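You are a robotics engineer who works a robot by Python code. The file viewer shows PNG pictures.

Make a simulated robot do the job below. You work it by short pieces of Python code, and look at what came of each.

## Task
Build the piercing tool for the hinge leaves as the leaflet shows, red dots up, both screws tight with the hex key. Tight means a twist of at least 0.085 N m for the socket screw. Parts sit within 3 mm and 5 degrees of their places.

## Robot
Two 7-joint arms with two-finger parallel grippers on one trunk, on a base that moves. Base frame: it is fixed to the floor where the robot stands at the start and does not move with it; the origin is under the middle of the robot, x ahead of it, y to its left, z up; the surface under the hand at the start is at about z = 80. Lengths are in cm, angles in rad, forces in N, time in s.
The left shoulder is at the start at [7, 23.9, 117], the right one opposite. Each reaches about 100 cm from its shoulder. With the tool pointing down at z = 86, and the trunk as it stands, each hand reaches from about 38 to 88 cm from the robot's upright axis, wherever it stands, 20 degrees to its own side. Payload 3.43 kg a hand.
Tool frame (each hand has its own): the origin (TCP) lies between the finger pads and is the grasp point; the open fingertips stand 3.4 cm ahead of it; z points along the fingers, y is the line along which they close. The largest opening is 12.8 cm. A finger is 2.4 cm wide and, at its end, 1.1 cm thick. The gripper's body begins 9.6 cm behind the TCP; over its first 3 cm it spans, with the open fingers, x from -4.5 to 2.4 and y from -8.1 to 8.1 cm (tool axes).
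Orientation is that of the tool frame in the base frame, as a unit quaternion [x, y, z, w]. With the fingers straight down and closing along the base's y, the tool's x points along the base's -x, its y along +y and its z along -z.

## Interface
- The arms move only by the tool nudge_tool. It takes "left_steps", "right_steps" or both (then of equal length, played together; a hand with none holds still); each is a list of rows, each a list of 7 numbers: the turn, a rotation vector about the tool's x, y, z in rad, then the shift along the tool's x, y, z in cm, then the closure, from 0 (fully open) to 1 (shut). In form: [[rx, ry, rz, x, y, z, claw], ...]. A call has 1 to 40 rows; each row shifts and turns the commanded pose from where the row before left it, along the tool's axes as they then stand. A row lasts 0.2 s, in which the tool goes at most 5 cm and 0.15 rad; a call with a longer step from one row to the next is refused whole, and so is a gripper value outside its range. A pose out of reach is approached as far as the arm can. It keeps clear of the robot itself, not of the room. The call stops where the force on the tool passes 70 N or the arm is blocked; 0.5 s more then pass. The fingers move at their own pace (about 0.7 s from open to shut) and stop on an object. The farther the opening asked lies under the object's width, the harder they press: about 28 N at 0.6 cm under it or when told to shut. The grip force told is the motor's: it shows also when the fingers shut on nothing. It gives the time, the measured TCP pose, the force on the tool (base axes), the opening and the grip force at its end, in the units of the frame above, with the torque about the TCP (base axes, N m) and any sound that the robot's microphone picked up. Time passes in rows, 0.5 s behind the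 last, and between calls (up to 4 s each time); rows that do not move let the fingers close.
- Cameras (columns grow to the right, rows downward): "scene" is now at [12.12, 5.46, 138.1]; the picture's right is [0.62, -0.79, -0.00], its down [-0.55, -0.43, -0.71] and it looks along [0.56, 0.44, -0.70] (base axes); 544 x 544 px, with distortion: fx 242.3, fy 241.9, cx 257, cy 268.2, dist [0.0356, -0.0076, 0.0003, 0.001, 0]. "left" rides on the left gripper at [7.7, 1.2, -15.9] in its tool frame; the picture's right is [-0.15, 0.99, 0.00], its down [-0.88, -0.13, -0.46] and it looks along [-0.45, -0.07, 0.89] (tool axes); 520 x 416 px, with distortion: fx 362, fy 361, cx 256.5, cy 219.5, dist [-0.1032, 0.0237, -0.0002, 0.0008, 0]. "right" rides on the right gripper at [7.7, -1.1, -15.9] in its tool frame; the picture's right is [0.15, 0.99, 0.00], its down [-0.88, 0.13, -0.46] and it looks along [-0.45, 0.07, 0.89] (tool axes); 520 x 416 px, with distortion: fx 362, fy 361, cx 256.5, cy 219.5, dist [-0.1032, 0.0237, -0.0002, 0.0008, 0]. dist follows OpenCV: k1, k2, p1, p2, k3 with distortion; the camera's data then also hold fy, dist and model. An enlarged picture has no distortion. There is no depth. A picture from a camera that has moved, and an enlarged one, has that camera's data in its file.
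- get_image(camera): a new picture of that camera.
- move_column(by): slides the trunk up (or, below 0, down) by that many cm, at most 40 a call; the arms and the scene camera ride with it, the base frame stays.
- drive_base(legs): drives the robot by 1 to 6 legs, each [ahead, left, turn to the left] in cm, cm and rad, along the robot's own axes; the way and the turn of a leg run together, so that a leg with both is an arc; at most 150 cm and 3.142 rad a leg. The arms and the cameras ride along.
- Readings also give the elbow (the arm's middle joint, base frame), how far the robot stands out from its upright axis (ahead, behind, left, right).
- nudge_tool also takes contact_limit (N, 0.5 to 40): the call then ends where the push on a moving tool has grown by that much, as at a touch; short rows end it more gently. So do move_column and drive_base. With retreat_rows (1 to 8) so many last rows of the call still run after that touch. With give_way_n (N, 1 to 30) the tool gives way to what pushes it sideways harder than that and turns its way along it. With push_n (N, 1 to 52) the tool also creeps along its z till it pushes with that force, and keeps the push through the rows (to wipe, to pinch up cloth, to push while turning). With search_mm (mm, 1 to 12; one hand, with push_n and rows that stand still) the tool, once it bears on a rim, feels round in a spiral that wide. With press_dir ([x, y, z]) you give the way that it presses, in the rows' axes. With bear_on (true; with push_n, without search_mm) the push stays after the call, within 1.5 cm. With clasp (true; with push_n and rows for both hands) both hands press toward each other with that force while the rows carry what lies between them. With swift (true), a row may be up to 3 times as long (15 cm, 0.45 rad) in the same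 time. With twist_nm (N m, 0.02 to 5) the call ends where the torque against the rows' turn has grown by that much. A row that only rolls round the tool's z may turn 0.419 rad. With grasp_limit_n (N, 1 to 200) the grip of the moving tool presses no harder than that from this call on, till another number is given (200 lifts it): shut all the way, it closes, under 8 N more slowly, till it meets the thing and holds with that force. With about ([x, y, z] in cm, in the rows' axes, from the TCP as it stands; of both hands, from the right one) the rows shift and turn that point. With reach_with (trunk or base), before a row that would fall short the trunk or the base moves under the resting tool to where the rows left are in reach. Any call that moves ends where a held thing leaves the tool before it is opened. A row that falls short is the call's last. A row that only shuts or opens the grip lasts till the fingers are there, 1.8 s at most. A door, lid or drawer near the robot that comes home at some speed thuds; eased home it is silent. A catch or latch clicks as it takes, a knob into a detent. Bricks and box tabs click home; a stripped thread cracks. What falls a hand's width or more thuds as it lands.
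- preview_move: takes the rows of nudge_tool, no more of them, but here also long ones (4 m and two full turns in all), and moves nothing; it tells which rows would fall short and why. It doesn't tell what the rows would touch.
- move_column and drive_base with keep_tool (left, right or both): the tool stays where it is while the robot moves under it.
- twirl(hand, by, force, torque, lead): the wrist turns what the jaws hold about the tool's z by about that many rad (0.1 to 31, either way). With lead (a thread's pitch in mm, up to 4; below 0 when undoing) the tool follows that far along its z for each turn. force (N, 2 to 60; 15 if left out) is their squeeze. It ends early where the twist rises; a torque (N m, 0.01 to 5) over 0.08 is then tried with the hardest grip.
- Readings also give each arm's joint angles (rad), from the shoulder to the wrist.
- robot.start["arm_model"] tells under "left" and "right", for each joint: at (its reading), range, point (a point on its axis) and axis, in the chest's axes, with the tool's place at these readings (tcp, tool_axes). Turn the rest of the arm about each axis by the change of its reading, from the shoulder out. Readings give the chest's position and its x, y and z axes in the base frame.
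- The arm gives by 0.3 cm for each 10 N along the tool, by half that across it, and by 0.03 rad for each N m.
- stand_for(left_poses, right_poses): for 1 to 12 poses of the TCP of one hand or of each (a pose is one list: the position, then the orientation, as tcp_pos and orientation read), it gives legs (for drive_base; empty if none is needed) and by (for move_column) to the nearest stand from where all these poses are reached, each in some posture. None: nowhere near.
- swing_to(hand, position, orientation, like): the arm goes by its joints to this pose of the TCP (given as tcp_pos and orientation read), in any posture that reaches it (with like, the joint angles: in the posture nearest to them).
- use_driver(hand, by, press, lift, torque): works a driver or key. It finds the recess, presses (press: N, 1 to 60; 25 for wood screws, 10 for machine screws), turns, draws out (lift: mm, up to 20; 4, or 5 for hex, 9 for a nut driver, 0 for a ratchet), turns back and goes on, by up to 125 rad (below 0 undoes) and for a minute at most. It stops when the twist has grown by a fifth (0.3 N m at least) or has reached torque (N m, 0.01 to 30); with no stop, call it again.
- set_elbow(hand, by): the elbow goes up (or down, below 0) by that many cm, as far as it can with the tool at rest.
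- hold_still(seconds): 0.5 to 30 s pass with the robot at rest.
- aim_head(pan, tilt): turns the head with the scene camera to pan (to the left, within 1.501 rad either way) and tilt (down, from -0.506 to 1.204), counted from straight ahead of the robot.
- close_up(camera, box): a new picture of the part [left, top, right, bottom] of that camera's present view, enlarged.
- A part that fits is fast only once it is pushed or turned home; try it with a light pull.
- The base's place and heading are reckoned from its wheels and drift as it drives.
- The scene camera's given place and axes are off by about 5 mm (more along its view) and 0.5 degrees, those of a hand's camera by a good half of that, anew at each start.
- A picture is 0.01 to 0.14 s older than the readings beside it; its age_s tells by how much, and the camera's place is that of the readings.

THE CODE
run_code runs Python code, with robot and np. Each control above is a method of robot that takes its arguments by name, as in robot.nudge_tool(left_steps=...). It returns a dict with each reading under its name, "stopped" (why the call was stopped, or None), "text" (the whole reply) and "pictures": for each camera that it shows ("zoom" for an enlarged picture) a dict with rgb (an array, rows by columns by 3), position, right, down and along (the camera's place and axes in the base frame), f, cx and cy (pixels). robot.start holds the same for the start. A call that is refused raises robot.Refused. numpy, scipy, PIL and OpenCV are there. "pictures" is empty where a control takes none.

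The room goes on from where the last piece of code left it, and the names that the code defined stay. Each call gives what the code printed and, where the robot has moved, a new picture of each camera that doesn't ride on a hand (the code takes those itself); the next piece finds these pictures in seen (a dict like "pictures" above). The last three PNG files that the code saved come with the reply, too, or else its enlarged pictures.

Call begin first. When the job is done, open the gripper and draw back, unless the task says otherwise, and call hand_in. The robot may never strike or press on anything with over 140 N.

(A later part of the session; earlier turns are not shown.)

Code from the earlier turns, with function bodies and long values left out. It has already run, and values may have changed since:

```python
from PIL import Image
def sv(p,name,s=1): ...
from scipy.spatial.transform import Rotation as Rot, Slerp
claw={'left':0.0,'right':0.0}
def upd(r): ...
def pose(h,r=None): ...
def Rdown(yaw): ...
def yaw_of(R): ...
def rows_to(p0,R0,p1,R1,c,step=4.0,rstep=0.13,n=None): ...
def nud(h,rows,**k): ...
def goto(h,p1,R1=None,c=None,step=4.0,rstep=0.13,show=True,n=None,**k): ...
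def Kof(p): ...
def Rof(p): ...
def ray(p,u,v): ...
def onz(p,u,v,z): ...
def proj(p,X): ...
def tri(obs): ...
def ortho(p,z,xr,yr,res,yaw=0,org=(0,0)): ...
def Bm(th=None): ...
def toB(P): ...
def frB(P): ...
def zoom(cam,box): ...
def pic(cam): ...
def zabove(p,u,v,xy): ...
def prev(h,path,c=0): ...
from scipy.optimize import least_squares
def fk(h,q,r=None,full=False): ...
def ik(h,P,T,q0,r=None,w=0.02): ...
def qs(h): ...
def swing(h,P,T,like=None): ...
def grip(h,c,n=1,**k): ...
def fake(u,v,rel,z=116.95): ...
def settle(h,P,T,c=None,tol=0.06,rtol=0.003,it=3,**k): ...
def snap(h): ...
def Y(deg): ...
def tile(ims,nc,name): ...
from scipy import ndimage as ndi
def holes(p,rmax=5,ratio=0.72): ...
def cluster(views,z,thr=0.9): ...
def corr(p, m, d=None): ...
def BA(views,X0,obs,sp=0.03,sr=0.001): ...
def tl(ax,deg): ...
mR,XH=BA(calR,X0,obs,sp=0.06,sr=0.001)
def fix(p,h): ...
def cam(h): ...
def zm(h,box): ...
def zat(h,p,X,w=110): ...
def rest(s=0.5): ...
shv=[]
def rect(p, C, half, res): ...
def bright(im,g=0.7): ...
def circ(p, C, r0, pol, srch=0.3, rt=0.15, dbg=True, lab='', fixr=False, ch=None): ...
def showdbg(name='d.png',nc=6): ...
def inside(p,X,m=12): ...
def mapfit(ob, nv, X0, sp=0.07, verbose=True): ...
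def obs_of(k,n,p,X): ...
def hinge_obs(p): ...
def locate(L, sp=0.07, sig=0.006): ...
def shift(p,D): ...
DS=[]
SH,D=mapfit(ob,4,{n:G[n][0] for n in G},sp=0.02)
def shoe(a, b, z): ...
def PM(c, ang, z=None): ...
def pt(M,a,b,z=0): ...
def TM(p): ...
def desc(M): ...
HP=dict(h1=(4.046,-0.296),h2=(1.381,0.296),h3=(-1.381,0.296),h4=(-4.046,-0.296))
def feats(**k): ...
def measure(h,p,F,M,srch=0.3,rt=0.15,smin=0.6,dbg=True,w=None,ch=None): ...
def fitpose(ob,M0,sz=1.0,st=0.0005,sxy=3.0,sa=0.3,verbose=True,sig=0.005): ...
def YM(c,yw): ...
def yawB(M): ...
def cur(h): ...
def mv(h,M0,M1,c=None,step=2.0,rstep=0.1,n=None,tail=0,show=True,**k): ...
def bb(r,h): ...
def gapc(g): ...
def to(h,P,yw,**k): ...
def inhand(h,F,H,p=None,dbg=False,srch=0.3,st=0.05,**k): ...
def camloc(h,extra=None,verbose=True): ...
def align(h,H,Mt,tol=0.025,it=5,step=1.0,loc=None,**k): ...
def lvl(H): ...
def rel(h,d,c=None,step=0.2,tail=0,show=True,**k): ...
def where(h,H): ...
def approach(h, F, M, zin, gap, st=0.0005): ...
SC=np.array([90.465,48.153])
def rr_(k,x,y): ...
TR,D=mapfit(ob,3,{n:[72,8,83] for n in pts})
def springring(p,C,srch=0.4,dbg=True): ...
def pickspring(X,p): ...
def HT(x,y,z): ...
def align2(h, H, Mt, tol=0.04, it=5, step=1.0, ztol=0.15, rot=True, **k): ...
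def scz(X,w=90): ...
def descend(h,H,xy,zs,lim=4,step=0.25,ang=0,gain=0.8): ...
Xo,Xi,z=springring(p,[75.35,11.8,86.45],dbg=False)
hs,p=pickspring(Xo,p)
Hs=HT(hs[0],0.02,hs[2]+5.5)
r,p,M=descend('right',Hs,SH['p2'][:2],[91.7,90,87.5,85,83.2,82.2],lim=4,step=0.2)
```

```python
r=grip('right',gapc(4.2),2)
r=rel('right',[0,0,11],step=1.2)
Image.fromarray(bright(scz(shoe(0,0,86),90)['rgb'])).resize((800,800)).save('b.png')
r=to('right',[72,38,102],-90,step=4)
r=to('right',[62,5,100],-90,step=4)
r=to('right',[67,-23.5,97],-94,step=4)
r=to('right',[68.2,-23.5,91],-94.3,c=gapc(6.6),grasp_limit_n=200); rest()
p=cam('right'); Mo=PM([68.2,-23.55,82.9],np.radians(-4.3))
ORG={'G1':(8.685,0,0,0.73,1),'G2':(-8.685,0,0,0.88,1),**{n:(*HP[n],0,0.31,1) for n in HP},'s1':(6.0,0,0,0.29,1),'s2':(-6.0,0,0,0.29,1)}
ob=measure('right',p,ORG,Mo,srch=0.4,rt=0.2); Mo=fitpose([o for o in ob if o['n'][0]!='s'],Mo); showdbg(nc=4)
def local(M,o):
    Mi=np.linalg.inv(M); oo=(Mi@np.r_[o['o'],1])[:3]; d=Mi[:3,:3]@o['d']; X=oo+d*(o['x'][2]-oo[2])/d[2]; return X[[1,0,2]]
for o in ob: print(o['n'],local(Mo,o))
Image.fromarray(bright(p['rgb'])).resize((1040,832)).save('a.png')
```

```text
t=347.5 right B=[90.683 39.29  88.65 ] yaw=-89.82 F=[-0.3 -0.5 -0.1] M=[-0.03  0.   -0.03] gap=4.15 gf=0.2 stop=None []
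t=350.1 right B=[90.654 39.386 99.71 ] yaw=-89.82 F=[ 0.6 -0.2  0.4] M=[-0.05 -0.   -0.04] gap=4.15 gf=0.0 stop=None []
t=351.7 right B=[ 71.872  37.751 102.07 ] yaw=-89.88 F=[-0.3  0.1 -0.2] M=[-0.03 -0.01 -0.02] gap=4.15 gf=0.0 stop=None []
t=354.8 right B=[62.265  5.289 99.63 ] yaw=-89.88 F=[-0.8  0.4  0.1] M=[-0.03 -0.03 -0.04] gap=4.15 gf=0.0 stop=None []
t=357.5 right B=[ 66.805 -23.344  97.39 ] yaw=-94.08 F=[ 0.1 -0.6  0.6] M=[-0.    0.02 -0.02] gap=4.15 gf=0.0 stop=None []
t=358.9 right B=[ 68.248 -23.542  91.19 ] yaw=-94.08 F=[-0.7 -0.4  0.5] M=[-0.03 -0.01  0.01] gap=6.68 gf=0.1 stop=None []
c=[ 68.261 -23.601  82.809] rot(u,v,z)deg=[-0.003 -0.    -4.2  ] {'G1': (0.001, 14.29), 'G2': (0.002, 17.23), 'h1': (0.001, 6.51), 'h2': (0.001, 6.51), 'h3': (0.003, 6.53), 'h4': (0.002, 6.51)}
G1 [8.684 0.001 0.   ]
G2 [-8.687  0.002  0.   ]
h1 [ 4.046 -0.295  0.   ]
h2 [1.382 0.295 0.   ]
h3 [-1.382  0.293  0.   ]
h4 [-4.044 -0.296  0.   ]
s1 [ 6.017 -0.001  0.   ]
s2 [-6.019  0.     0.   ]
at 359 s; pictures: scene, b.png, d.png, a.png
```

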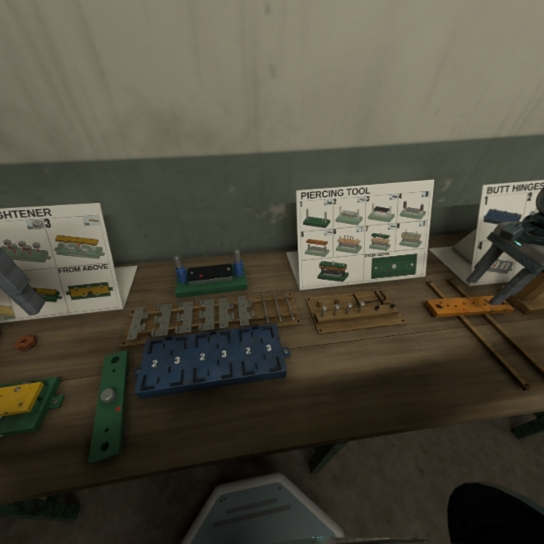

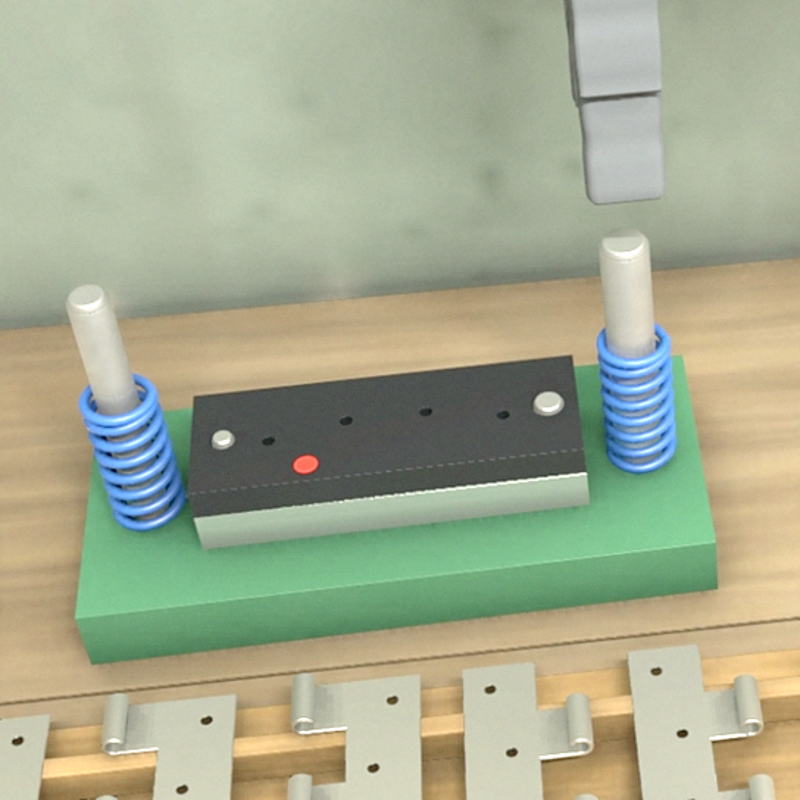

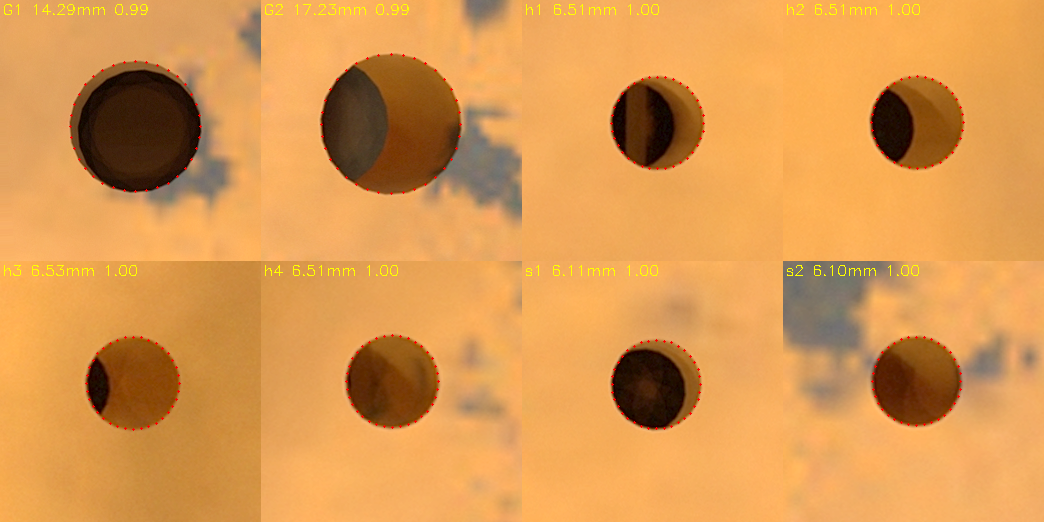

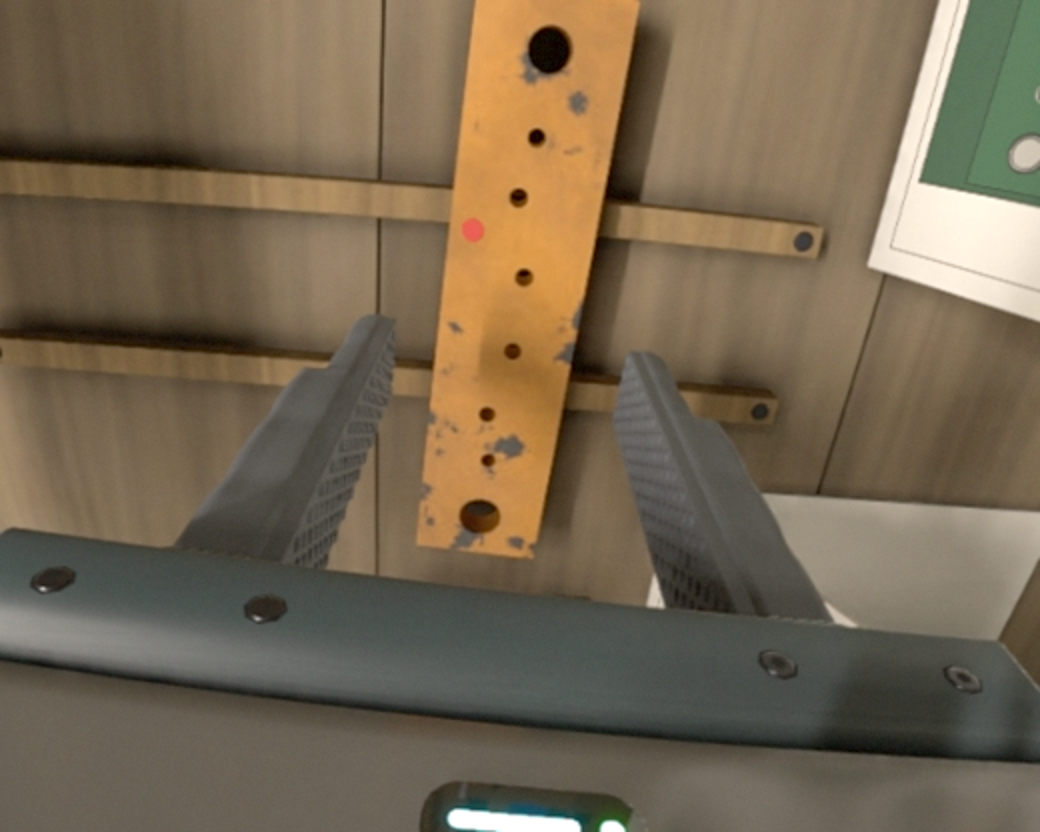

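```python
ORG['s1']=(6.018,0,0,0.305,1);ORG['s2']=(-6.018,0,0,0.305,1)
for n in HP: ORG[n]=(*HP[n],0,0.325,1)
ORG['G1']=(8.685,0,0,0.715,1);ORG['G2']=(-8.685,0,0,0.86,1)
ORGi={n:v for n,v in ORG.items() if n!='G2'}
H0,p,r=approach('right',ORGi,Mo,1.5,6.6)
if not r['stopped'] and abs(H0[2,3]-1.5)<0.25:
    if abs(H0[0,3]+0.05)>0.08 or abs(H0[1,3]-0.03)>0.1:
        r=nud('right',[[0,0,0,float(H0[0,3]+0.05),float(H0[1,3]-0.03),0,claw['right']],[0,0,0,0,0,0,claw['right']]])
    r=grip('right',1.0,3)
    r=nud('right',[[0,0,0,0,0,-0.2,1]]*7); r=rest(1); bb(r,'right')
    Ho,p=inhand('right',ORGi,HT(0,0.03,H0[2,3]),st=0.02)
    r=rest(2); Ho,p=inhand('right',ORGi,Ho,st=0.02)
Image.fromarray(bright(p['rgb'])).save('a.png')
```

```text
t=362.1 right B=[ 68.232 -23.696  85.82 ] yaw=-94.49 F=[0.1 0.6 0.4] M=[0.   0.03 0.02] gap=6.68 gf=0.1 stop=None []
c=[ 68.219 -23.444  82.665] rot(u,v,z)deg=[-0.005 -0.    -4.27 ] {'G1': (0.001, 14.28), 'h1': (0.002, 6.52), 'h2': (0.0, 6.52), 'h3': (0.001, 6.54), 'h4': (0.002, 6.5), 's1': (0.001, 6.12), 's2': (0.002, 6.1)}
t=363.9 right B=[ 68.336 -23.276  84.26 ] yaw=-94.08 F=[0.4 0.4 0.7] M=[-0.   -0.01 -0.03] gap=6.68 gf=0.1 stop=None []
c=[ 68.233 -23.61   82.646] rot(u,v,z)deg=[-0.025 -0.001 -4.119] {'G1': (0.06, 13.23), 'h1': (0.008, 6.58), 'h2': (0.004, 6.57), 'h3': (0.002, 6.6), 'h4': (0.002, 6.55), 's1': (0.011, 6.17), 's2': (0.006, 6.15)}
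in hand c=[-0.166 -0.131  1.594] rot(u,v,z)deg=[-179.94    -0.29    90.071]
t=365.5 right B=[ 68.205 -23.398  84.28 ] yaw=-94.08 F=[-1.8 -2.1  1.3] M=[ 0.06 -0.19  0.04] gap=5.01 gf=27.9 stop=None []
t=369.1 right B=[ 68.091 -23.419  85.71 ] yaw=-94.08 F=[  0.   -0.2 -10.8] M=[ 0.    0.01 -0.01] gap=5.02 gf=28.0 stop=None []
c=[ 68.149 -23.481  84.001] rot(u,v,z)deg=[-0.066 -0.232 -4.101] {'G1': (0.001, 14.36), 'h1': (0.001, 6.56), 'h2': (0.001, 6.56), 'h3': (0.001, 6.59), 'h4': (0.001, 6.54), 's1': (0.001, 6.17), 's2': (0.001, 6.14)}
  in hand c=[-0.018  0.037  1.643] rot(u,v,z)deg=[179.855   0.165  90.099]
c=[ 68.148 -23.481  84.003] rot(u,v,z)deg=[-0.06  -0.195 -4.1  ] {'G1': (0.001, 14.43), 'h1': (0.003, 6.58), 'h2': (0.001, 6.57), 'h3': (0.001, 6.6), 'h4': (0.002, 6.56), 's1': (0.0, 6.18), 's2': (0.002, 6.14)}
  in hand c=[-0.018  0.037  1.641] rot(u,v,z)deg=[179.862   0.131  90.099]
at 371 s; pictures: scene, a.png
```

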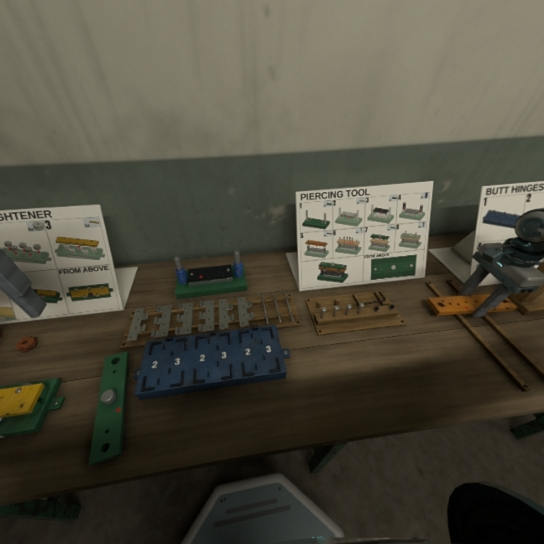

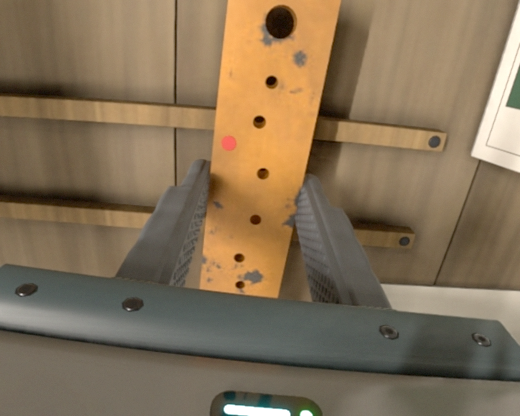

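```python
r=to('right',[67.5,-22.5,97],-93,step=1.5)
r=to('right',[62,15,101],-90,step=2.5)
r=to('right',[76,48,101],-90,step=2.5)
r=to('right',[90.5,48.15,99],-89.8,step=1.5); rest()
p=camloc('right'); Ho,p=inhand('right',ORGi,Ho,p=p,st=0.01)
Ho_=Ho.copy()
SA=np.radians(0.22)
p=align2('right',Ho,PM(shoe(0,0,94.5),SA),contact_limit=4,tol=0.045,it=5)
z=zat('right',p,frB(shoe(8.685,0,93.5)),w=100); z['position']=p['position']
X,rr,s=circ(z,SH['p1'],0.55,0,srch=0.15,rt=0.05); print(X,SH['p1'],s); showdbg()
Image.fromarray(bright(z['rgb'])).resize((800,640)).save('a.png')
Image.fromarray(bright(scz(shoe(0,0,90),90)['rgb'])).resize((900,900)).save('b.png')
```

```text
t=373.3 right B=[ 67.473 -22.558  97.18 ] yaw=-93.00 F=[  0.4  -0.4 -10.7] M=[0.01 0.03 0.02] gap=5.02 gf=28.1 stop=None []
t=377.9 right B=[ 61.838  15.111 100.93 ] yaw=-90.14 F=[ -0.3  -0.6 -10.3] M=[-0.02  0.01 -0.01] gap=5.02 gf=27.8 stop=None []
t=382.3 right B=[ 76.277  47.847 101.01 ] yaw=-90.14 F=[ -1.2   0.3 -11.3] M=[-0.01 -0.02  0.  ] gap=5.02 gf=27.5 stop=None []
t=384.9 right B=[90.42  48.325 98.84 ] yaw=-89.56 F=[ -0.3  -0.6 -10.4] M=[-0.03  0.    0.01] gap=5.02 gf=28.5 stop=None []
  landmarks 16 D [-0.103 -0.011  0.034] max 0.018
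c=[90.272 48.403 97.26 ] rot(u,v,z)deg=[-0.266  0.033  0.372] {'h1': (0.002, 6.59), 'h2': (0.002, 6.6), 'h3': (0.001, 6.55), 'h4': (0.002, 6.52), 's1': (0.001, 6.21), 's2': (0.001, 6.12)}
  in hand c=[-0.01   0.037  1.644] rot(u,v,z)deg=[179.813   0.155  90.09 ]
  err [ 0.193 -0.25  -2.76 ] deg [ 0.266 -0.032 -0.152]
  err [ 0.121 -0.069 -0.081] deg [-0.051  0.002 -0.219]
  err [-0.053  0.057  0.039] deg [-0.099 -0.023 -0.106]
  err [-0.046  0.114 -0.008] deg [-0.217 -0.029  0.005]
  err [ 0.091 -0.04   0.009] deg [-0.115 -0.103 -0.103]
[90.434 56.823 92.389] [90.427 56.844 92.389] 0.8005476777916337
at 390 s; pictures: scene, d.png, a.png, b.png
```

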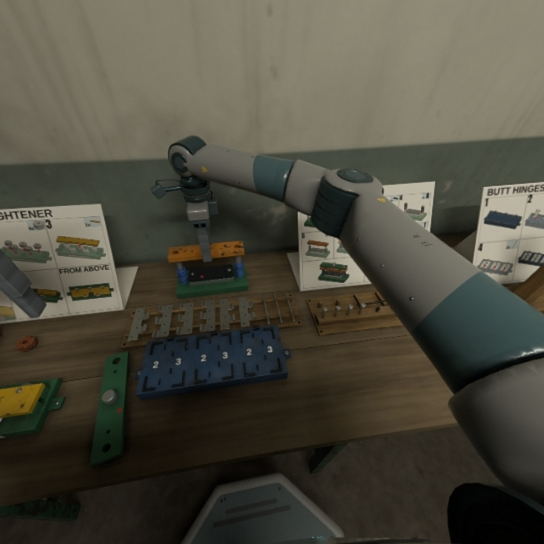

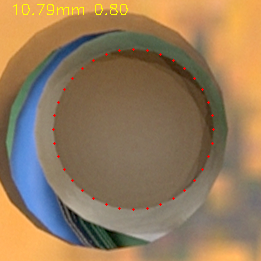

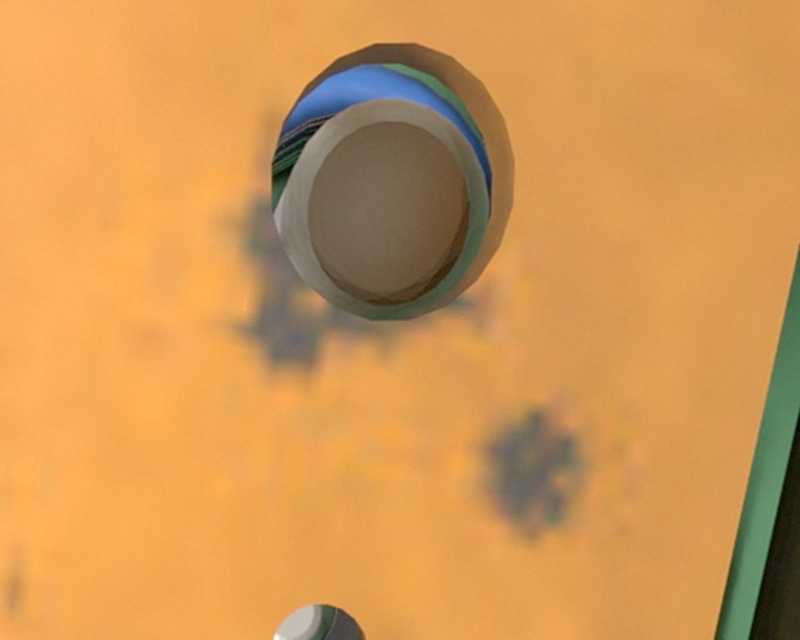

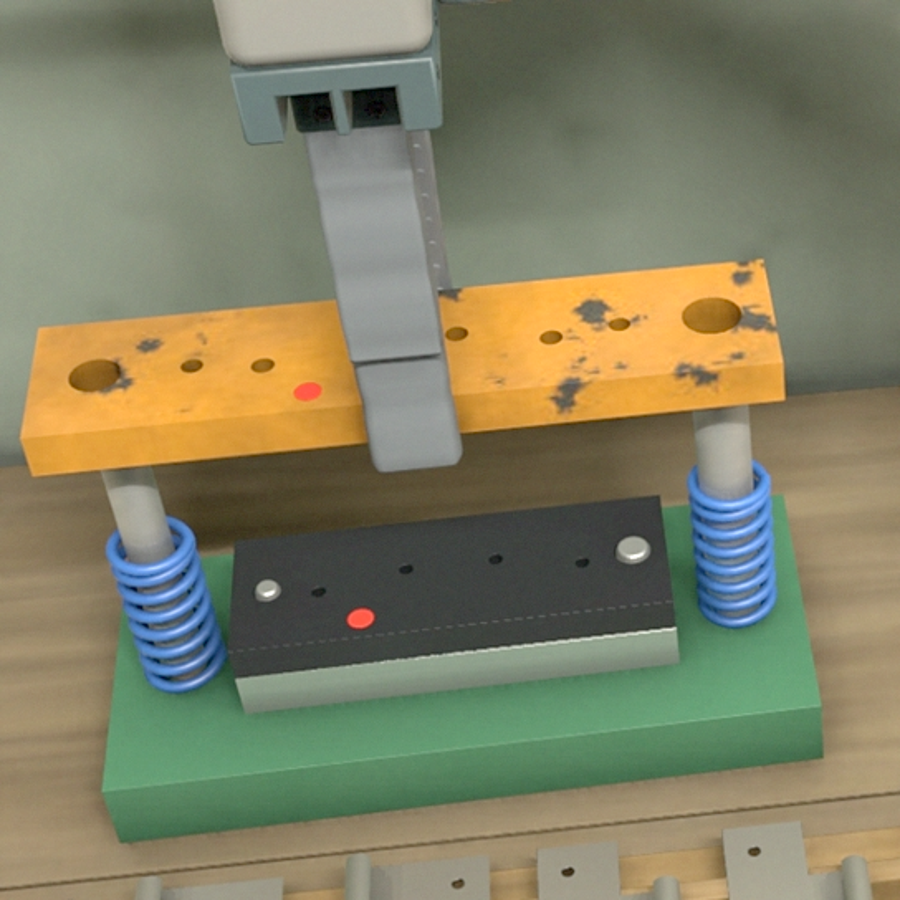

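```python
r,p,M=descend('right',Ho,SC,[94.1,93.6,93.0,92.3,91,90,89],lim=7,step=0.1,gain=0.6)
Image.fromarray(bright(scz(shoe(0,0,88),90)['rgb'])).resize((900,900)).save('b.png')
```

```text
at [90.374 48.193 94.491] err [ 0.091 -0.04 ] tilt [0.115 0.103 0.323]
t=390.9 right B=[90.687 48.011 95.82 ] yaw=-89.72 F=[  0.8   0.9 -11.3] M=[-0.01 -0.01  0.02] gap=5.02 gf=28.1 stop=None []
  at [90.431 48.094 94.248] err [0.034 0.059] tilt [ 0.01  -0.     0.316]
t=393.5 right B=[90.616 48.251 95.24 ] yaw=-89.72 F=[  1.1   2.  -10.5] M=[-0.04 -0.05 -0.06] gap=5.02 gf=28.2 stop=None []
  at [90.427 48.07  93.559] err [0.038 0.083] tilt [ 0.11  -0.007  0.205]
t=395.2 right B=[90.47 48.06 94.51] yaw=-89.72 F=[  1.1  -0.2 -10.4] M=[-0.02 -0.06 -0.01] gap=5.02 gf=27.4 stop=None []
  at [90.436 48.086 93.002] err [0.029 0.067] tilt [0.112 0.032 0.2  ]
t=397.0 right B=[90.71  48.216 93.99 ] yaw=-89.72 F=[  2.3   0.5 -10.1] M=[-0.02 -0.12 -0.09] gap=5.02 gf=28.3 stop=None []
  at [90.428 48.106 92.455] err [0.037 0.047] tilt [ 0.071 -0.046  0.212]
t=400.3 right B=[90.546 48.149 92.6  ] yaw=-89.72 F=[  2.5   1.3 -10.4] M=[-0.03 -0.05  0.1 ] gap=5.02 gf=28.6 stop=None []
  at [90.412 48.092 90.909] err [0.053 0.061] tilt [ 0.142 -0.199  0.212]
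t=402.8 right B=[90.579 48.18  91.55 ] yaw=-89.72 F=[ 2.5 -0.2 -9.7] M=[-0.02 -0.02 -0.05] gap=5.02 gf=28.1 stop=None []
  at [90.411 48.133 89.954] err [0.054 0.02 ] tilt [-0.07  -0.263  0.171]
t=405.3 right B=[90.543 48.225 91.13 ] yaw=-89.72 F=[ 2.5 -0.4 -9.9] M=[-0.09 -0.08  0.01] gap=5.02 gf=28.1 stop=stopped in row 10 (right hand): the force on the tool changed by as much as was asked; the commanded pose now lies on the row's line, as far along as the tool got []
  end [90.421 48.136 89.476] err [0.044 0.017]
at 405 s; pictures: scene, b.png
```

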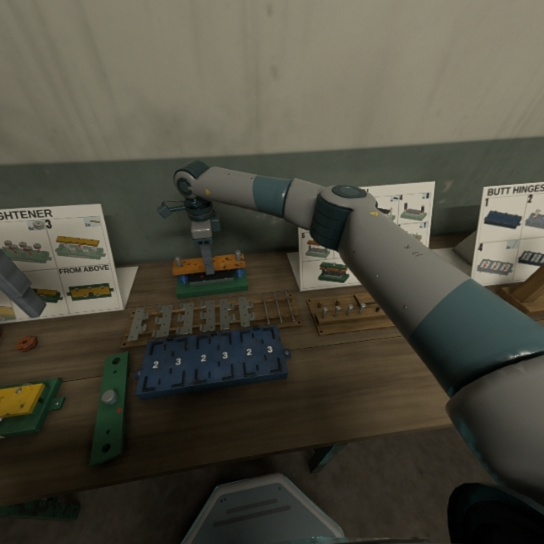

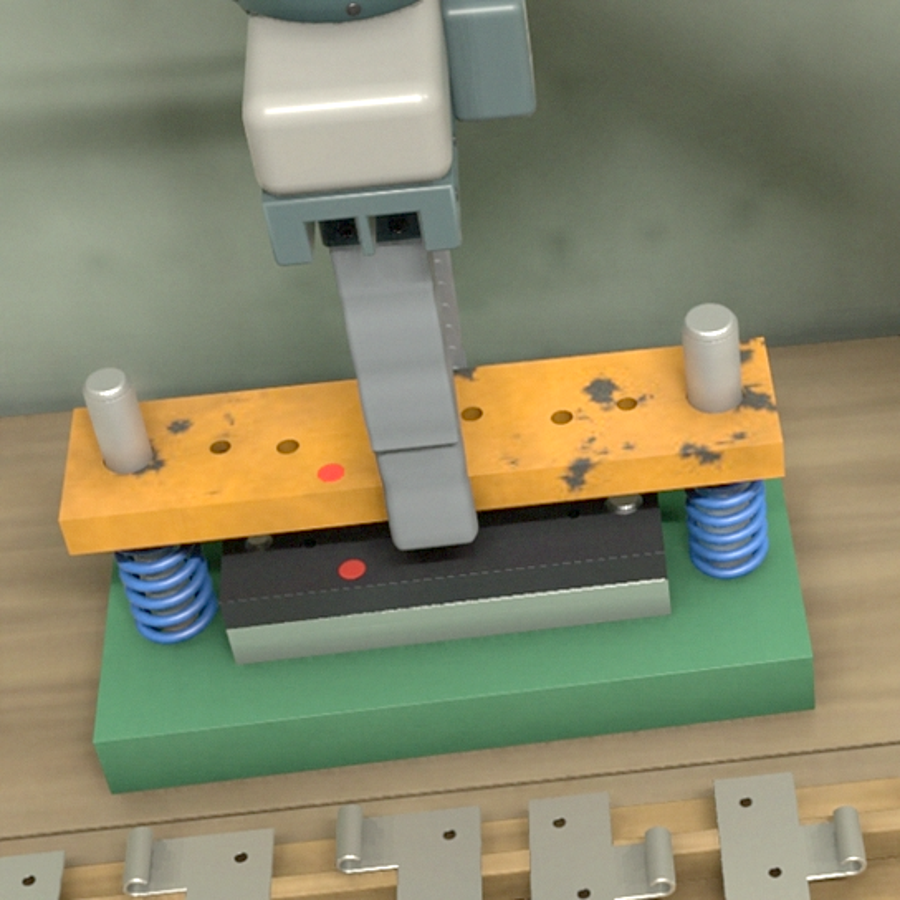

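```python
r=rel('right',[-0.02,0,-0.25],step=0.08,tail=3)
r=grip('right',gapc(6.6),2)
r=rel('right',[0,0,5],step=1); rest()
p=camloc('right')
ORG6={n:v for n,v in ORG.items() if n[0]!='G'}
ob=measure('right',p,ORG6,PM(shoe(0,0,89.45),SA),dbg=True,srch=0.2,rt=0.08); Mh=fitpose(ob,PM(shoe(0,0,89.45),SA),st=0.01); showdbg()
Image.fromarray(bright(scz(shoe(0,0,88),90)['rgb'])).resize((900,900)).save('b.png')
```

```text
t=406.8 right B=[90.543 48.225 91.13 ] yaw=-89.72 F=[ 5.   0.6 -7.1] M=[-0.08 -0.02  0.03] gap=5.02 gf=28.5 stop=None []
t=408.4 right B=[90.546 48.235 91.14 ] yaw=-89.72 F=[-0.6 -0.8 -0.5] M=[ 0.03 -0.01 -0.01] gap=6.59 gf=0.1 stop=None []
t=410.5 right B=[90.462 48.181 95.98 ] yaw=-89.72 F=[-0.3  1.   0.1] M=[0.   0.01 0.01] gap=6.59 gf=0.0 stop=None []
  landmarks 15 D [-0.107 -0.103 -0.063] max 0.008
c=[90.435 48.11  89.522] rot(u,v,z)deg=[ 0.13  -0.063  0.233] {'h1': (0.002, 6.55), 'h2': (0.002, 6.56), 'h3': (0.002, 6.52), 'h4': (0.003, 6.49), 's1': (0.002, 6.18), 's2': (0.002, 6.1)}
at 411 s; pictures: scene, d.png, b.png
```

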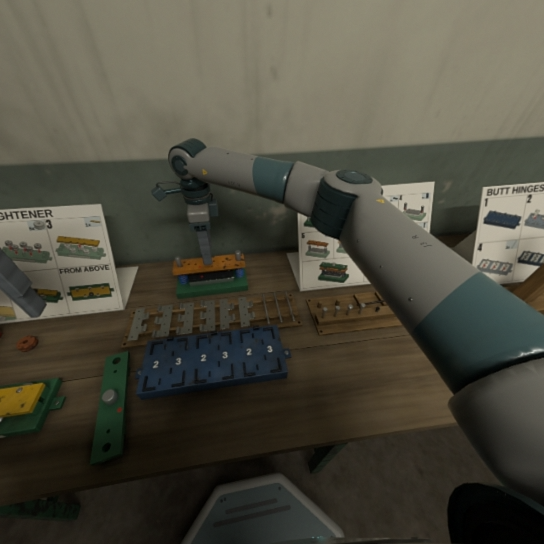

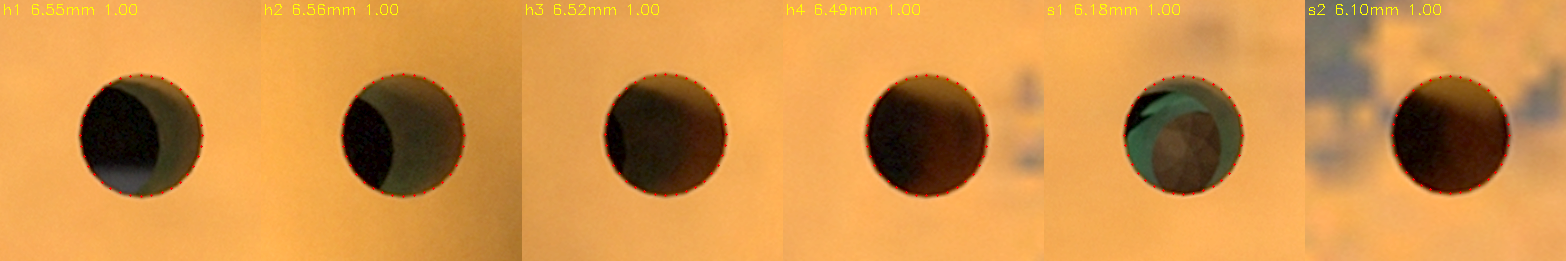

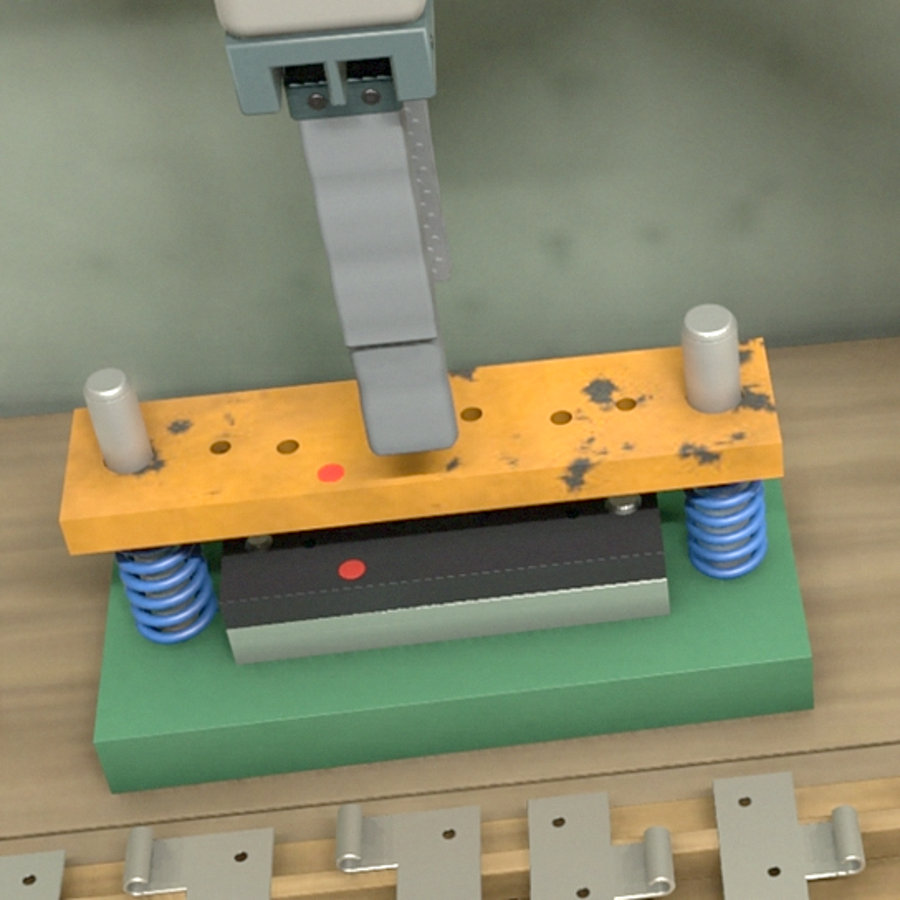

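```python
r=rel('right',[0,0,6],step=2)
r=to('right',[72,38,102],-90,step=4)
r=to('right',[70.45,15,92.5],-90,step=3,c=gapc(3.0)); rest(); p=cam('right')
def disc(p,C,r0,pol=-1,srch=0.35,rt=0.15,dbg=True,lab='',w=90,ch=None):
    z=zat(p['h'],p,frB(C),w=w); z['position']=p['position']
    X,rr,s=circ(z,C,r0,pol,srch=srch,rt=rt,dbg=dbg,lab=lab,ch=ch); return X,rr,s,z
pv=[p]; obp=[]
for n in ['P1','P2','P3','P4']:
    X,rr,s,z=disc(p,[*TR[n][:2],86.56],0.5,lab=n); print(n,X,rr,s); obp.append(obs_of(0,n,p,X))
r=to('right',[70.45,18.2,91.5],-90,step=2); rest(); p=cam('right')
for n in ['P1','P2','P3']:
    X,rr,s,z=disc(p,[*TR[n][:2],86.56],0.5,lab=n); print(n,X,rr,s); obp.append(obs_of(1,n,p,X))
showdbg(nc=4)
Image.fromarray(bright(p['rgb'])).resize((1040,832)).save('a.png')
```

```text
t=412.2 right B=[ 90.306  48.164 101.61 ] yaw=-89.72 F=[-0.8 -0.4  0.6] M=[ 0.01 -0.01  0.01] gap=6.59 gf=0.1 stop=None []
t=414.3 right B=[ 71.905  38.037 102.14 ] yaw=-90.14 F=[-0.2  0.4  0.3] M=[ 0.01 -0.   -0.02] gap=6.59 gf=0.0 stop=None []
t=417.4 right B=[71.    14.803 92.46 ] yaw=-90.14 F=[-0.1 -0.2 -0.5] M=[ 0.    0.   -0.03] gap=2.97 gf=0.0 stop=None []
P1 [70.507 18.245 86.56 ] 0.4893437563501669 0.9783646046135416
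P2 [70.459 14.824 86.56 ] 0.5852431194747323 0.47521920011086993
P3 [70.404 11.351 86.56 ] 0.49022391209404736 0.9352908626508982
P4 [70.352  7.901 86.56 ] 0.48938386517984434 0.8962762346019151
t=419.1 right B=[70.374 18.496 91.61 ] yaw=-89.88 F=[ 0.2  0.2 -0.2] M=[ 0.   -0.02  0.01] gap=2.97 gf=0.0 stop=None []
P1 [70.649 18.367 86.56 ] 0.48882509257844725 0.27814985574686674
P2 [70.51  14.887 86.56 ] 0.4898414386850219 0.9055624622021605
P3 [70.447 11.509 86.56 ] 0.5861605102530257 0.9217068479586779
at 420 s; pictures: scene, d.png, a.png
```

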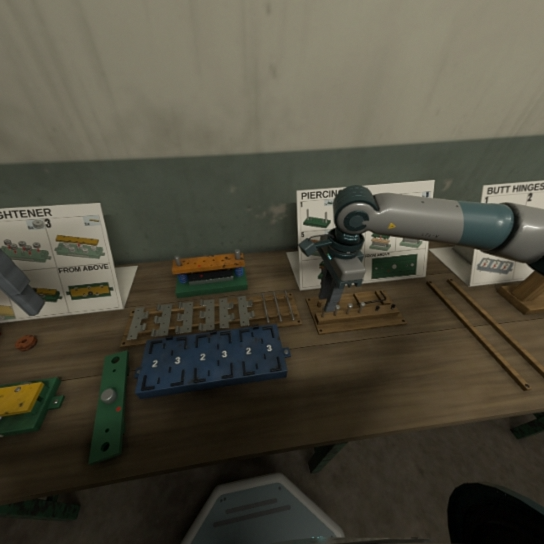

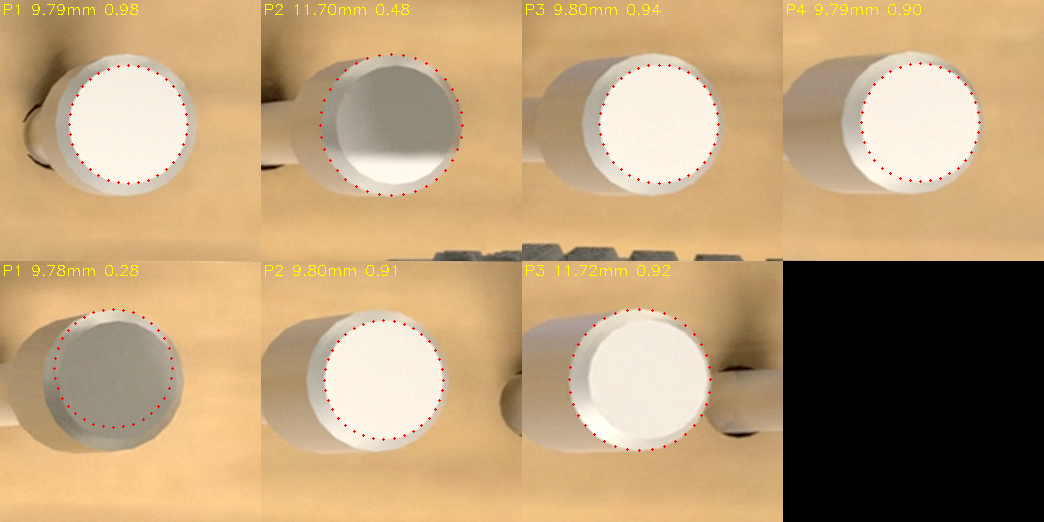

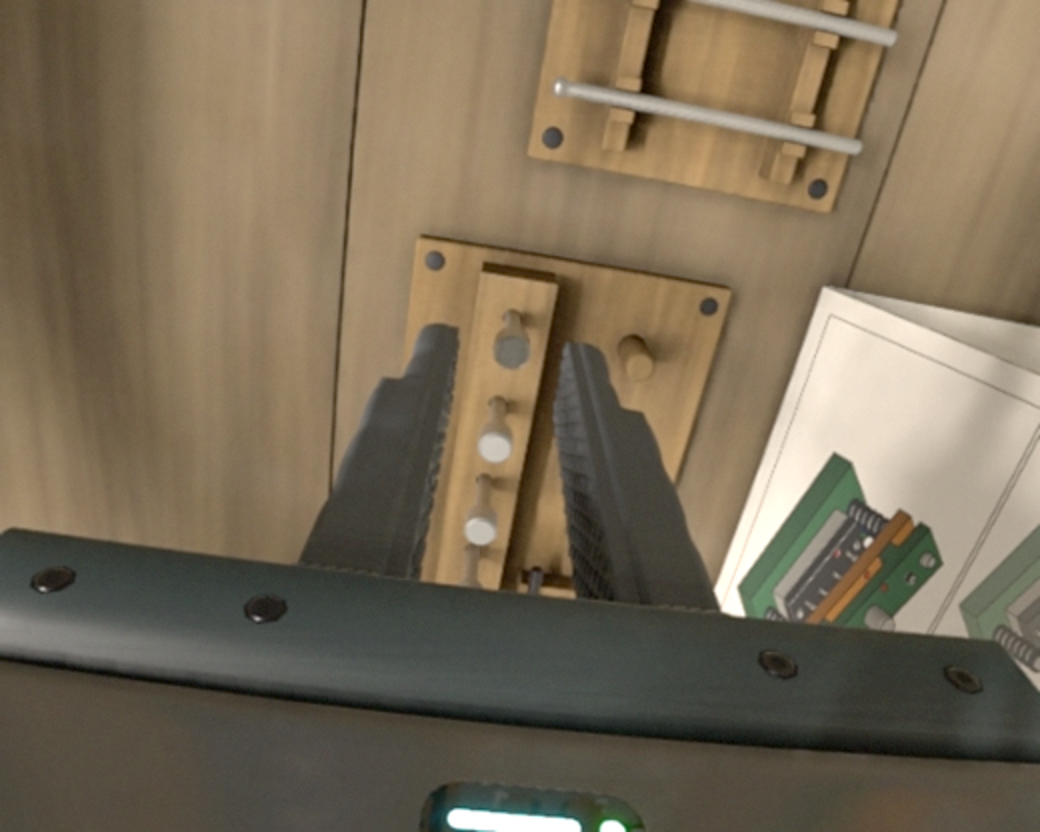

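```python
def obsT(target,dist,az,el):
    # left tool pose whose camera looks at target from dist, azimuth az (deg, 0 = along +u), elevation el
    a,e=np.radians(az),np.radians(el)
    al=np.array([np.cos(e)*np.cos(a),np.cos(e)*np.sin(a),-np.sin(e)])
    R=(Bm().T@Y(az))@tl('y',-(90-el-27))
    cpos=np.array(target)-dist*al
    M=np.eye(4);M[:3,:3]=R;M[:3,3]=cpos-R@np.array([7.7,1.2,-15.9]);return M
TO=obsT([90.4,48,88],41,-12,29); print(desc(TO),TO[:3,2])
q,e=ik('left',frB(TO[:3,3]),Bm()@TO[:3,:3],qs('left'),w=0.2); print(q,e,[toB(x) for x in fk('left',q,full=True)[2][3:6]])
prev('left',[(frB(TO[:3,3]),Bm()@TO[:3,:3])])
```

```text
c=[70.016 51.106 99.001] rot(u,v,z)deg=[-180.   34.  168.] [ 0.547 -0.116 -0.829]
[ 1.574  0.546 -1.506  2.452  1.031 -1.669  1.648] 0.0030771739473175494 [array([ 64.882,  86.734, 117.117]), array([ 64.496,  75.498, 117.695]), array([ 57.105,  53.852, 118.567])]
every row is in reach
at 420 s; pictures: scene
```

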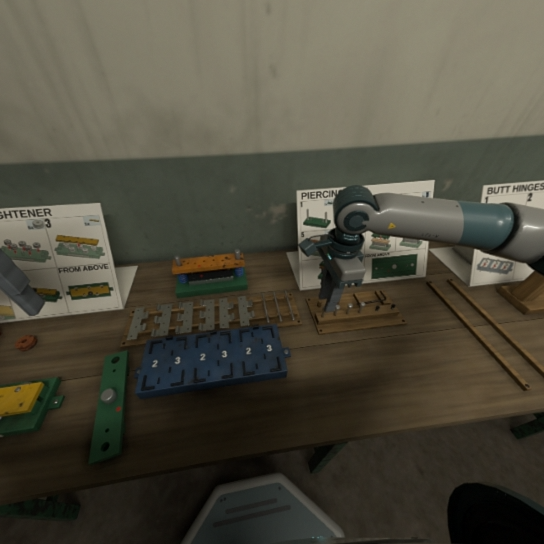

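```python
r=rel('right',[0,-4,5],step=2)
calL=[]
for P,T in [([72,54,100],Y(0)),([72,52,93],Y(-45)),([73,50,92],Y(-90)),([74,50,94],Y(-90)@tl('y',22)),([74,50,91],Y(-90)@tl('y',-18)),([73,50,94],Y(-135)),([72,50,97],Y(-175)),([74,50,93],Y(-100)@tl('x',-20)),([72,50,93],Y(-60)@tl('x',18)),([73,51,94],Y(-10)@tl('y',18)),([73,51,91],Y(20)@tl('y',-15))]:
    p0,R0=pose('left')
    t=robot.preview_move(left_steps=rows_to(p0,R0,frB(P),T,0))['text']
    if 'every row' not in t: print('skip',P,t); continue
    r=goto('left',frB(P),T,c=0,show=False,step=3); rest(0.6)
    if r['stopped']: bb(r,'left'); break
    calL.append(snap('left'))
X0,obs,sd=cluster(calL,82.0,thr=1.0); print(len(X0),len(obs))
mL,XHL=BA(calL,X0,obs,sp=0.07,sr=0.0005)
print(np.array([toB(x-XH[np.argmin(np.linalg.norm(XH-x,axis=1))]) for x in XHL])[:8])
tile([p['rgb'] for p in calL[:9]],3,'a.png')
```

```text
t=421.2 right B=[70.247 14.444 96.46 ] yaw=-89.72 F=[-0.4  0.   0.8] M=[0.   0.01 0.  ] gap=2.97 gf=0.1 stop=None []
20 192
rms px 0.052116865242138925 m [ 0.073 -0.045 -0.085] [ 0.033 -0.175  0.367] sd [0.04  0.062 0.112] [0.036 0.051 0.15 ]
[[ 0.005 -0.001 -0.027  0.007 -0.032  0.002]
 [-0.005 -0.007  0.028  0.078  0.029 -0.119]
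 [-0.004  0.     0.021  0.033  0.012  0.038]
 [ 0.003  0.004  0.013 -0.092  0.001  0.007]
 [ 0.004 -0.002 -0.041 -0.04   0.047 -0.019]
 [ 0.005  0.001  0.005 -0.073  0.036  0.087]
 [-0.008 -0.005 -0.062  0.018 -0.024  0.029]
 [-0.008 -0.001  0.015  0.048 -0.044  0.077]
 [ 0.005  0.002  0.025  0.026 -0.039 -0.06 ]
 [ 0.001  0.003 -0.001 -0.015  0.02   0.029]
 [ 0.001  0.005 -0.    -0.    -0.005 -0.096]]
[[ 0.05   0.214 -0.02 ]
 [ 0.042  0.13  -0.017]
 [ 0.02   0.043 -0.025]
 [ 0.013 -0.005 -0.023]
 [ 0.092  0.214  0.002]
 [ 0.001 -0.097 -0.037]
 [ 0.078  0.132 -0.023]
 [ 0.064  0.045 -0.021]]
at 451 s; pictures: scene, a.png
```

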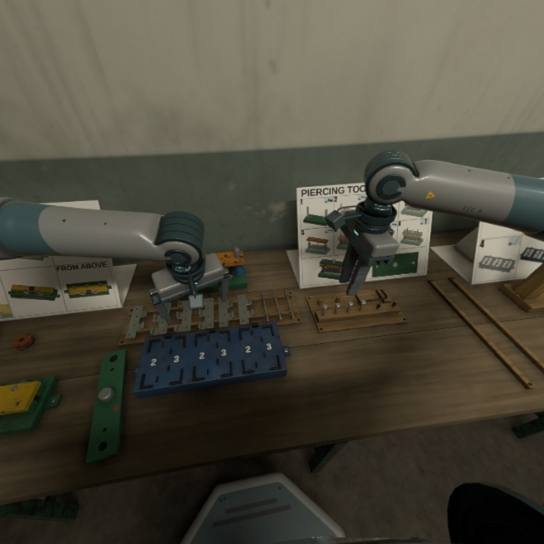

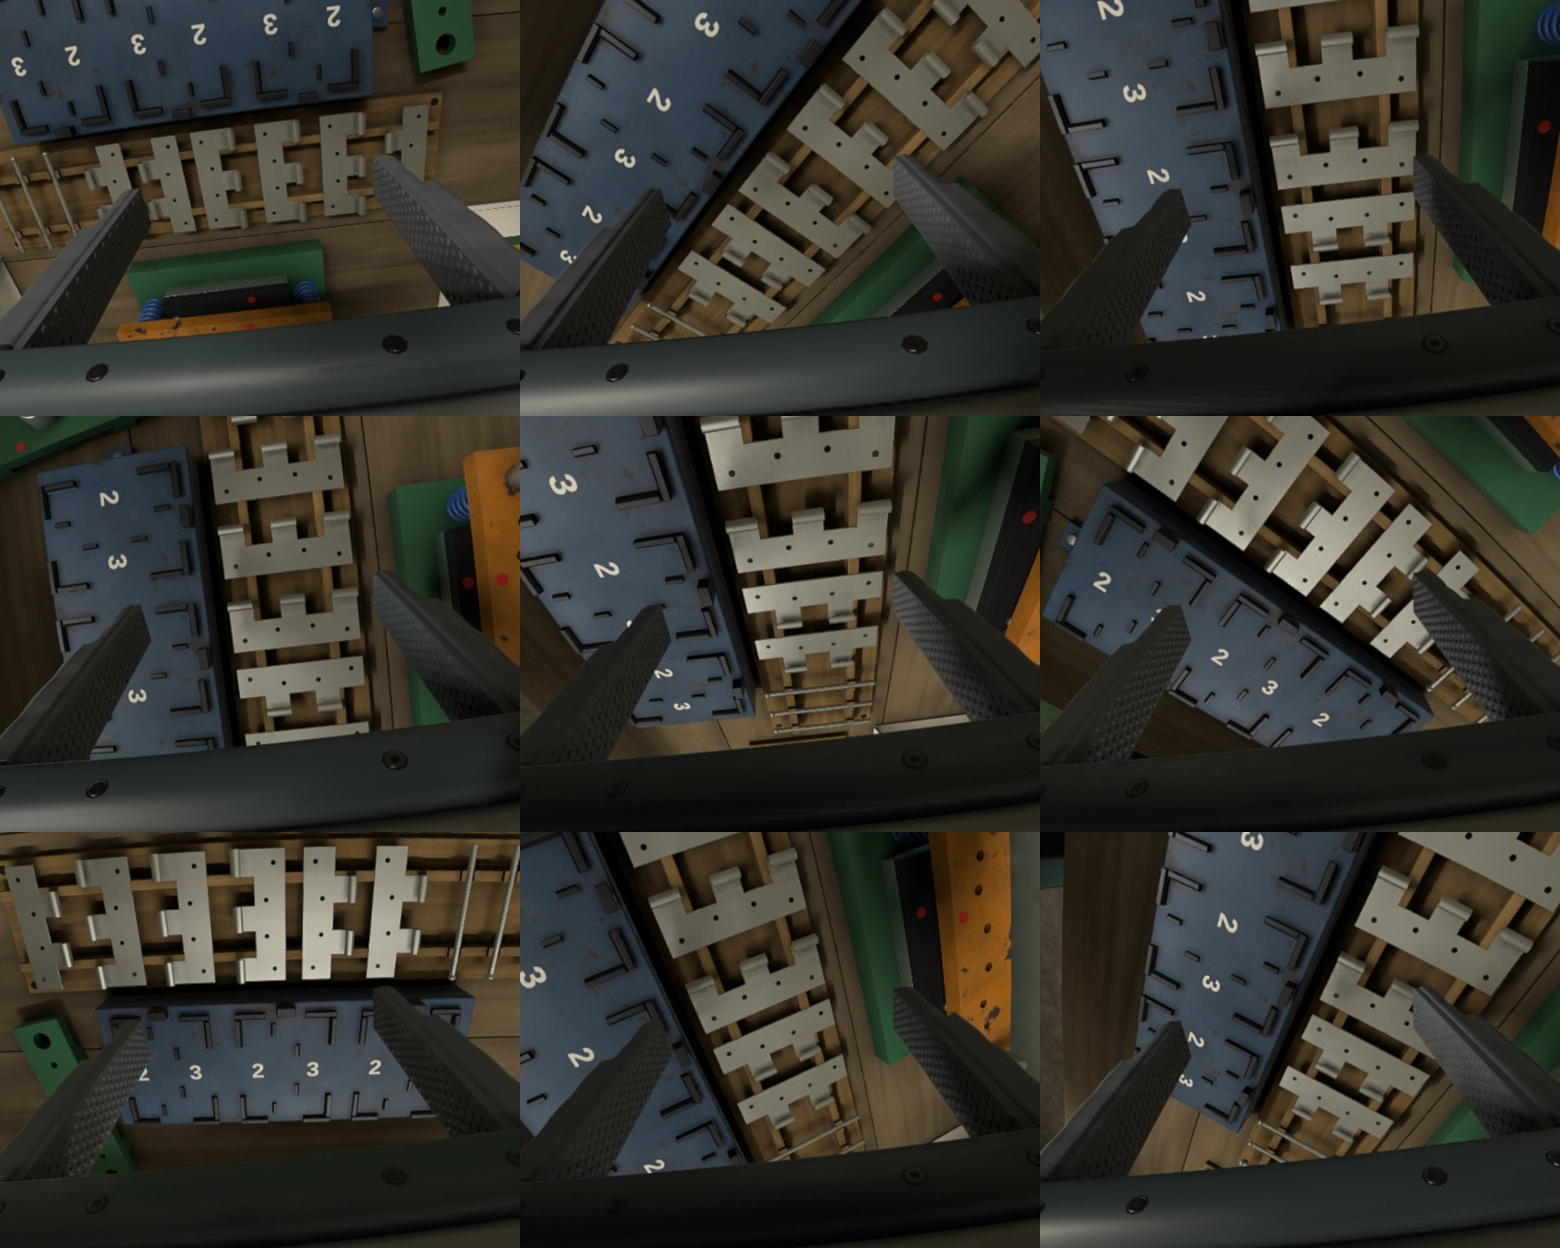

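```python
def edge_at(p,P0,dirv,half=0.5,ch=(-1,1,0)):
    t=np.linspace(-half,half,101); pts=frB(np.array(P0)[None]+t[:,None]*np.array(dirv)[None]); uv=proj(p,pts)
    g=p['rgb'].astype(float)@np.array(ch,float); v=ndi.map_coordinates(g,[uv[:,1],uv[:,0]],order=1); d=np.abs(np.gradient(ndi.gaussian_filter1d(v,2)))
    w=np.clip(d-0.4*d.max(),0,None); return (t*w).sum()/w.sum()
for k in (1,2):
    p=shift(shv[k]['full'],DS[k])
    wb=[edge_at(p,shoe(a,5,82.65),[1,0,0]) for a in (-6,-3,0,3,6)]; wf=[edge_at(p,shoe(a,-5,82.65),[1,0,0]) for a in (-6,-3,0,3,6)]
    lr=[edge_at(p,shoe(-11,b,82.65),[0,1,0]) for b in (-3,3)]; ll=[edge_at(p,shoe(11,b,82.65),[0,1,0]) for b in (-3,3)]
    print(k,np.array(wb),np.array(wf),np.array(lr),np.array(ll))
def BAfix(views,sp=0.07,sr=0.0005):
    nv=len(views); O=[]
    for p in views:
        H=holes(p); X=np.array([onz(p,u,v,82.2) for u,v in H]); d=np.linalg.norm(X[:,None,:2]-XH[None,:,:2],axis=2); ok=d.min(1)<0.8
        O.append((d.argmin(1)[ok],H[ok]))
    def f(x):
        m=x[:6];D=x[6:6+6*nv].reshape(-1,6);off=x[-3:]
        res=[((proj(corr(views[k],m,D[k]),XH[O[k][0]]+off)-O[k][1])/0.15).ravel() for k in range(nv)]
        return np.r_[np.concatenate(res),(D[:,:3]/sr).ravel(),(D[:,3:]/sp).ravel(),m[:3]/0.01,m[3:]/0.4,off/0.05]
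    s=least_squares(f,np.zeros(9+6*nv),loss='soft_l1',f_scale=2); print(np.degrees(s.x[:3]),s.x[3:6],s.x[-3:]); D=s.x[6:-3].reshape(-1,6); print(np.c_[np.degrees(D[:,:3]),D[:,3:]]); return s.x[:6]
mL2=BAfix(calL)
```

```text
1 [-0.04  -0.054 -0.056 -0.086 -0.063] [0.023 0.017 0.029 0.021 0.011] [0.151 0.204] [-0.087 -0.095]
2 [-0.081 -0.075 -0.097 -0.067 -0.083] [-0.085 -0.062 -0.088 -0.069 -0.077] [0.13  0.119] [-0.144  0.411]
[ 0.081  0.006 -0.207] [-0.002 -0.212  0.719] [0.002 0.057 0.039]
[[ 0.006 -0.    -0.025  0.009 -0.077 -0.092]
 [-0.003 -0.007  0.042  0.089  0.015 -0.103]
 [-0.001  0.002  0.016  0.04   0.014  0.063]
 [ 0.001  0.005  0.012 -0.095 -0.041 -0.009]
 [ 0.006 -0.005 -0.045 -0.052  0.081  0.019]
 [ 0.005  0.003 -0.01  -0.059  0.024  0.08 ]
 [-0.002 -0.002 -0.079  0.035 -0.052 -0.028]
 [ 0.     0.003  0.012  0.008 -0.046  0.087]
 [ 0.005 -0.     0.031  0.06  -0.005 -0.055]
 [ 0.005  0.004  0.012  0.003  0.011  0.023]
 [ 0.008  0.003  0.008 -0.046 -0.027 -0.074]]
at 451 s; pictures: none, as the robot has not moved
```

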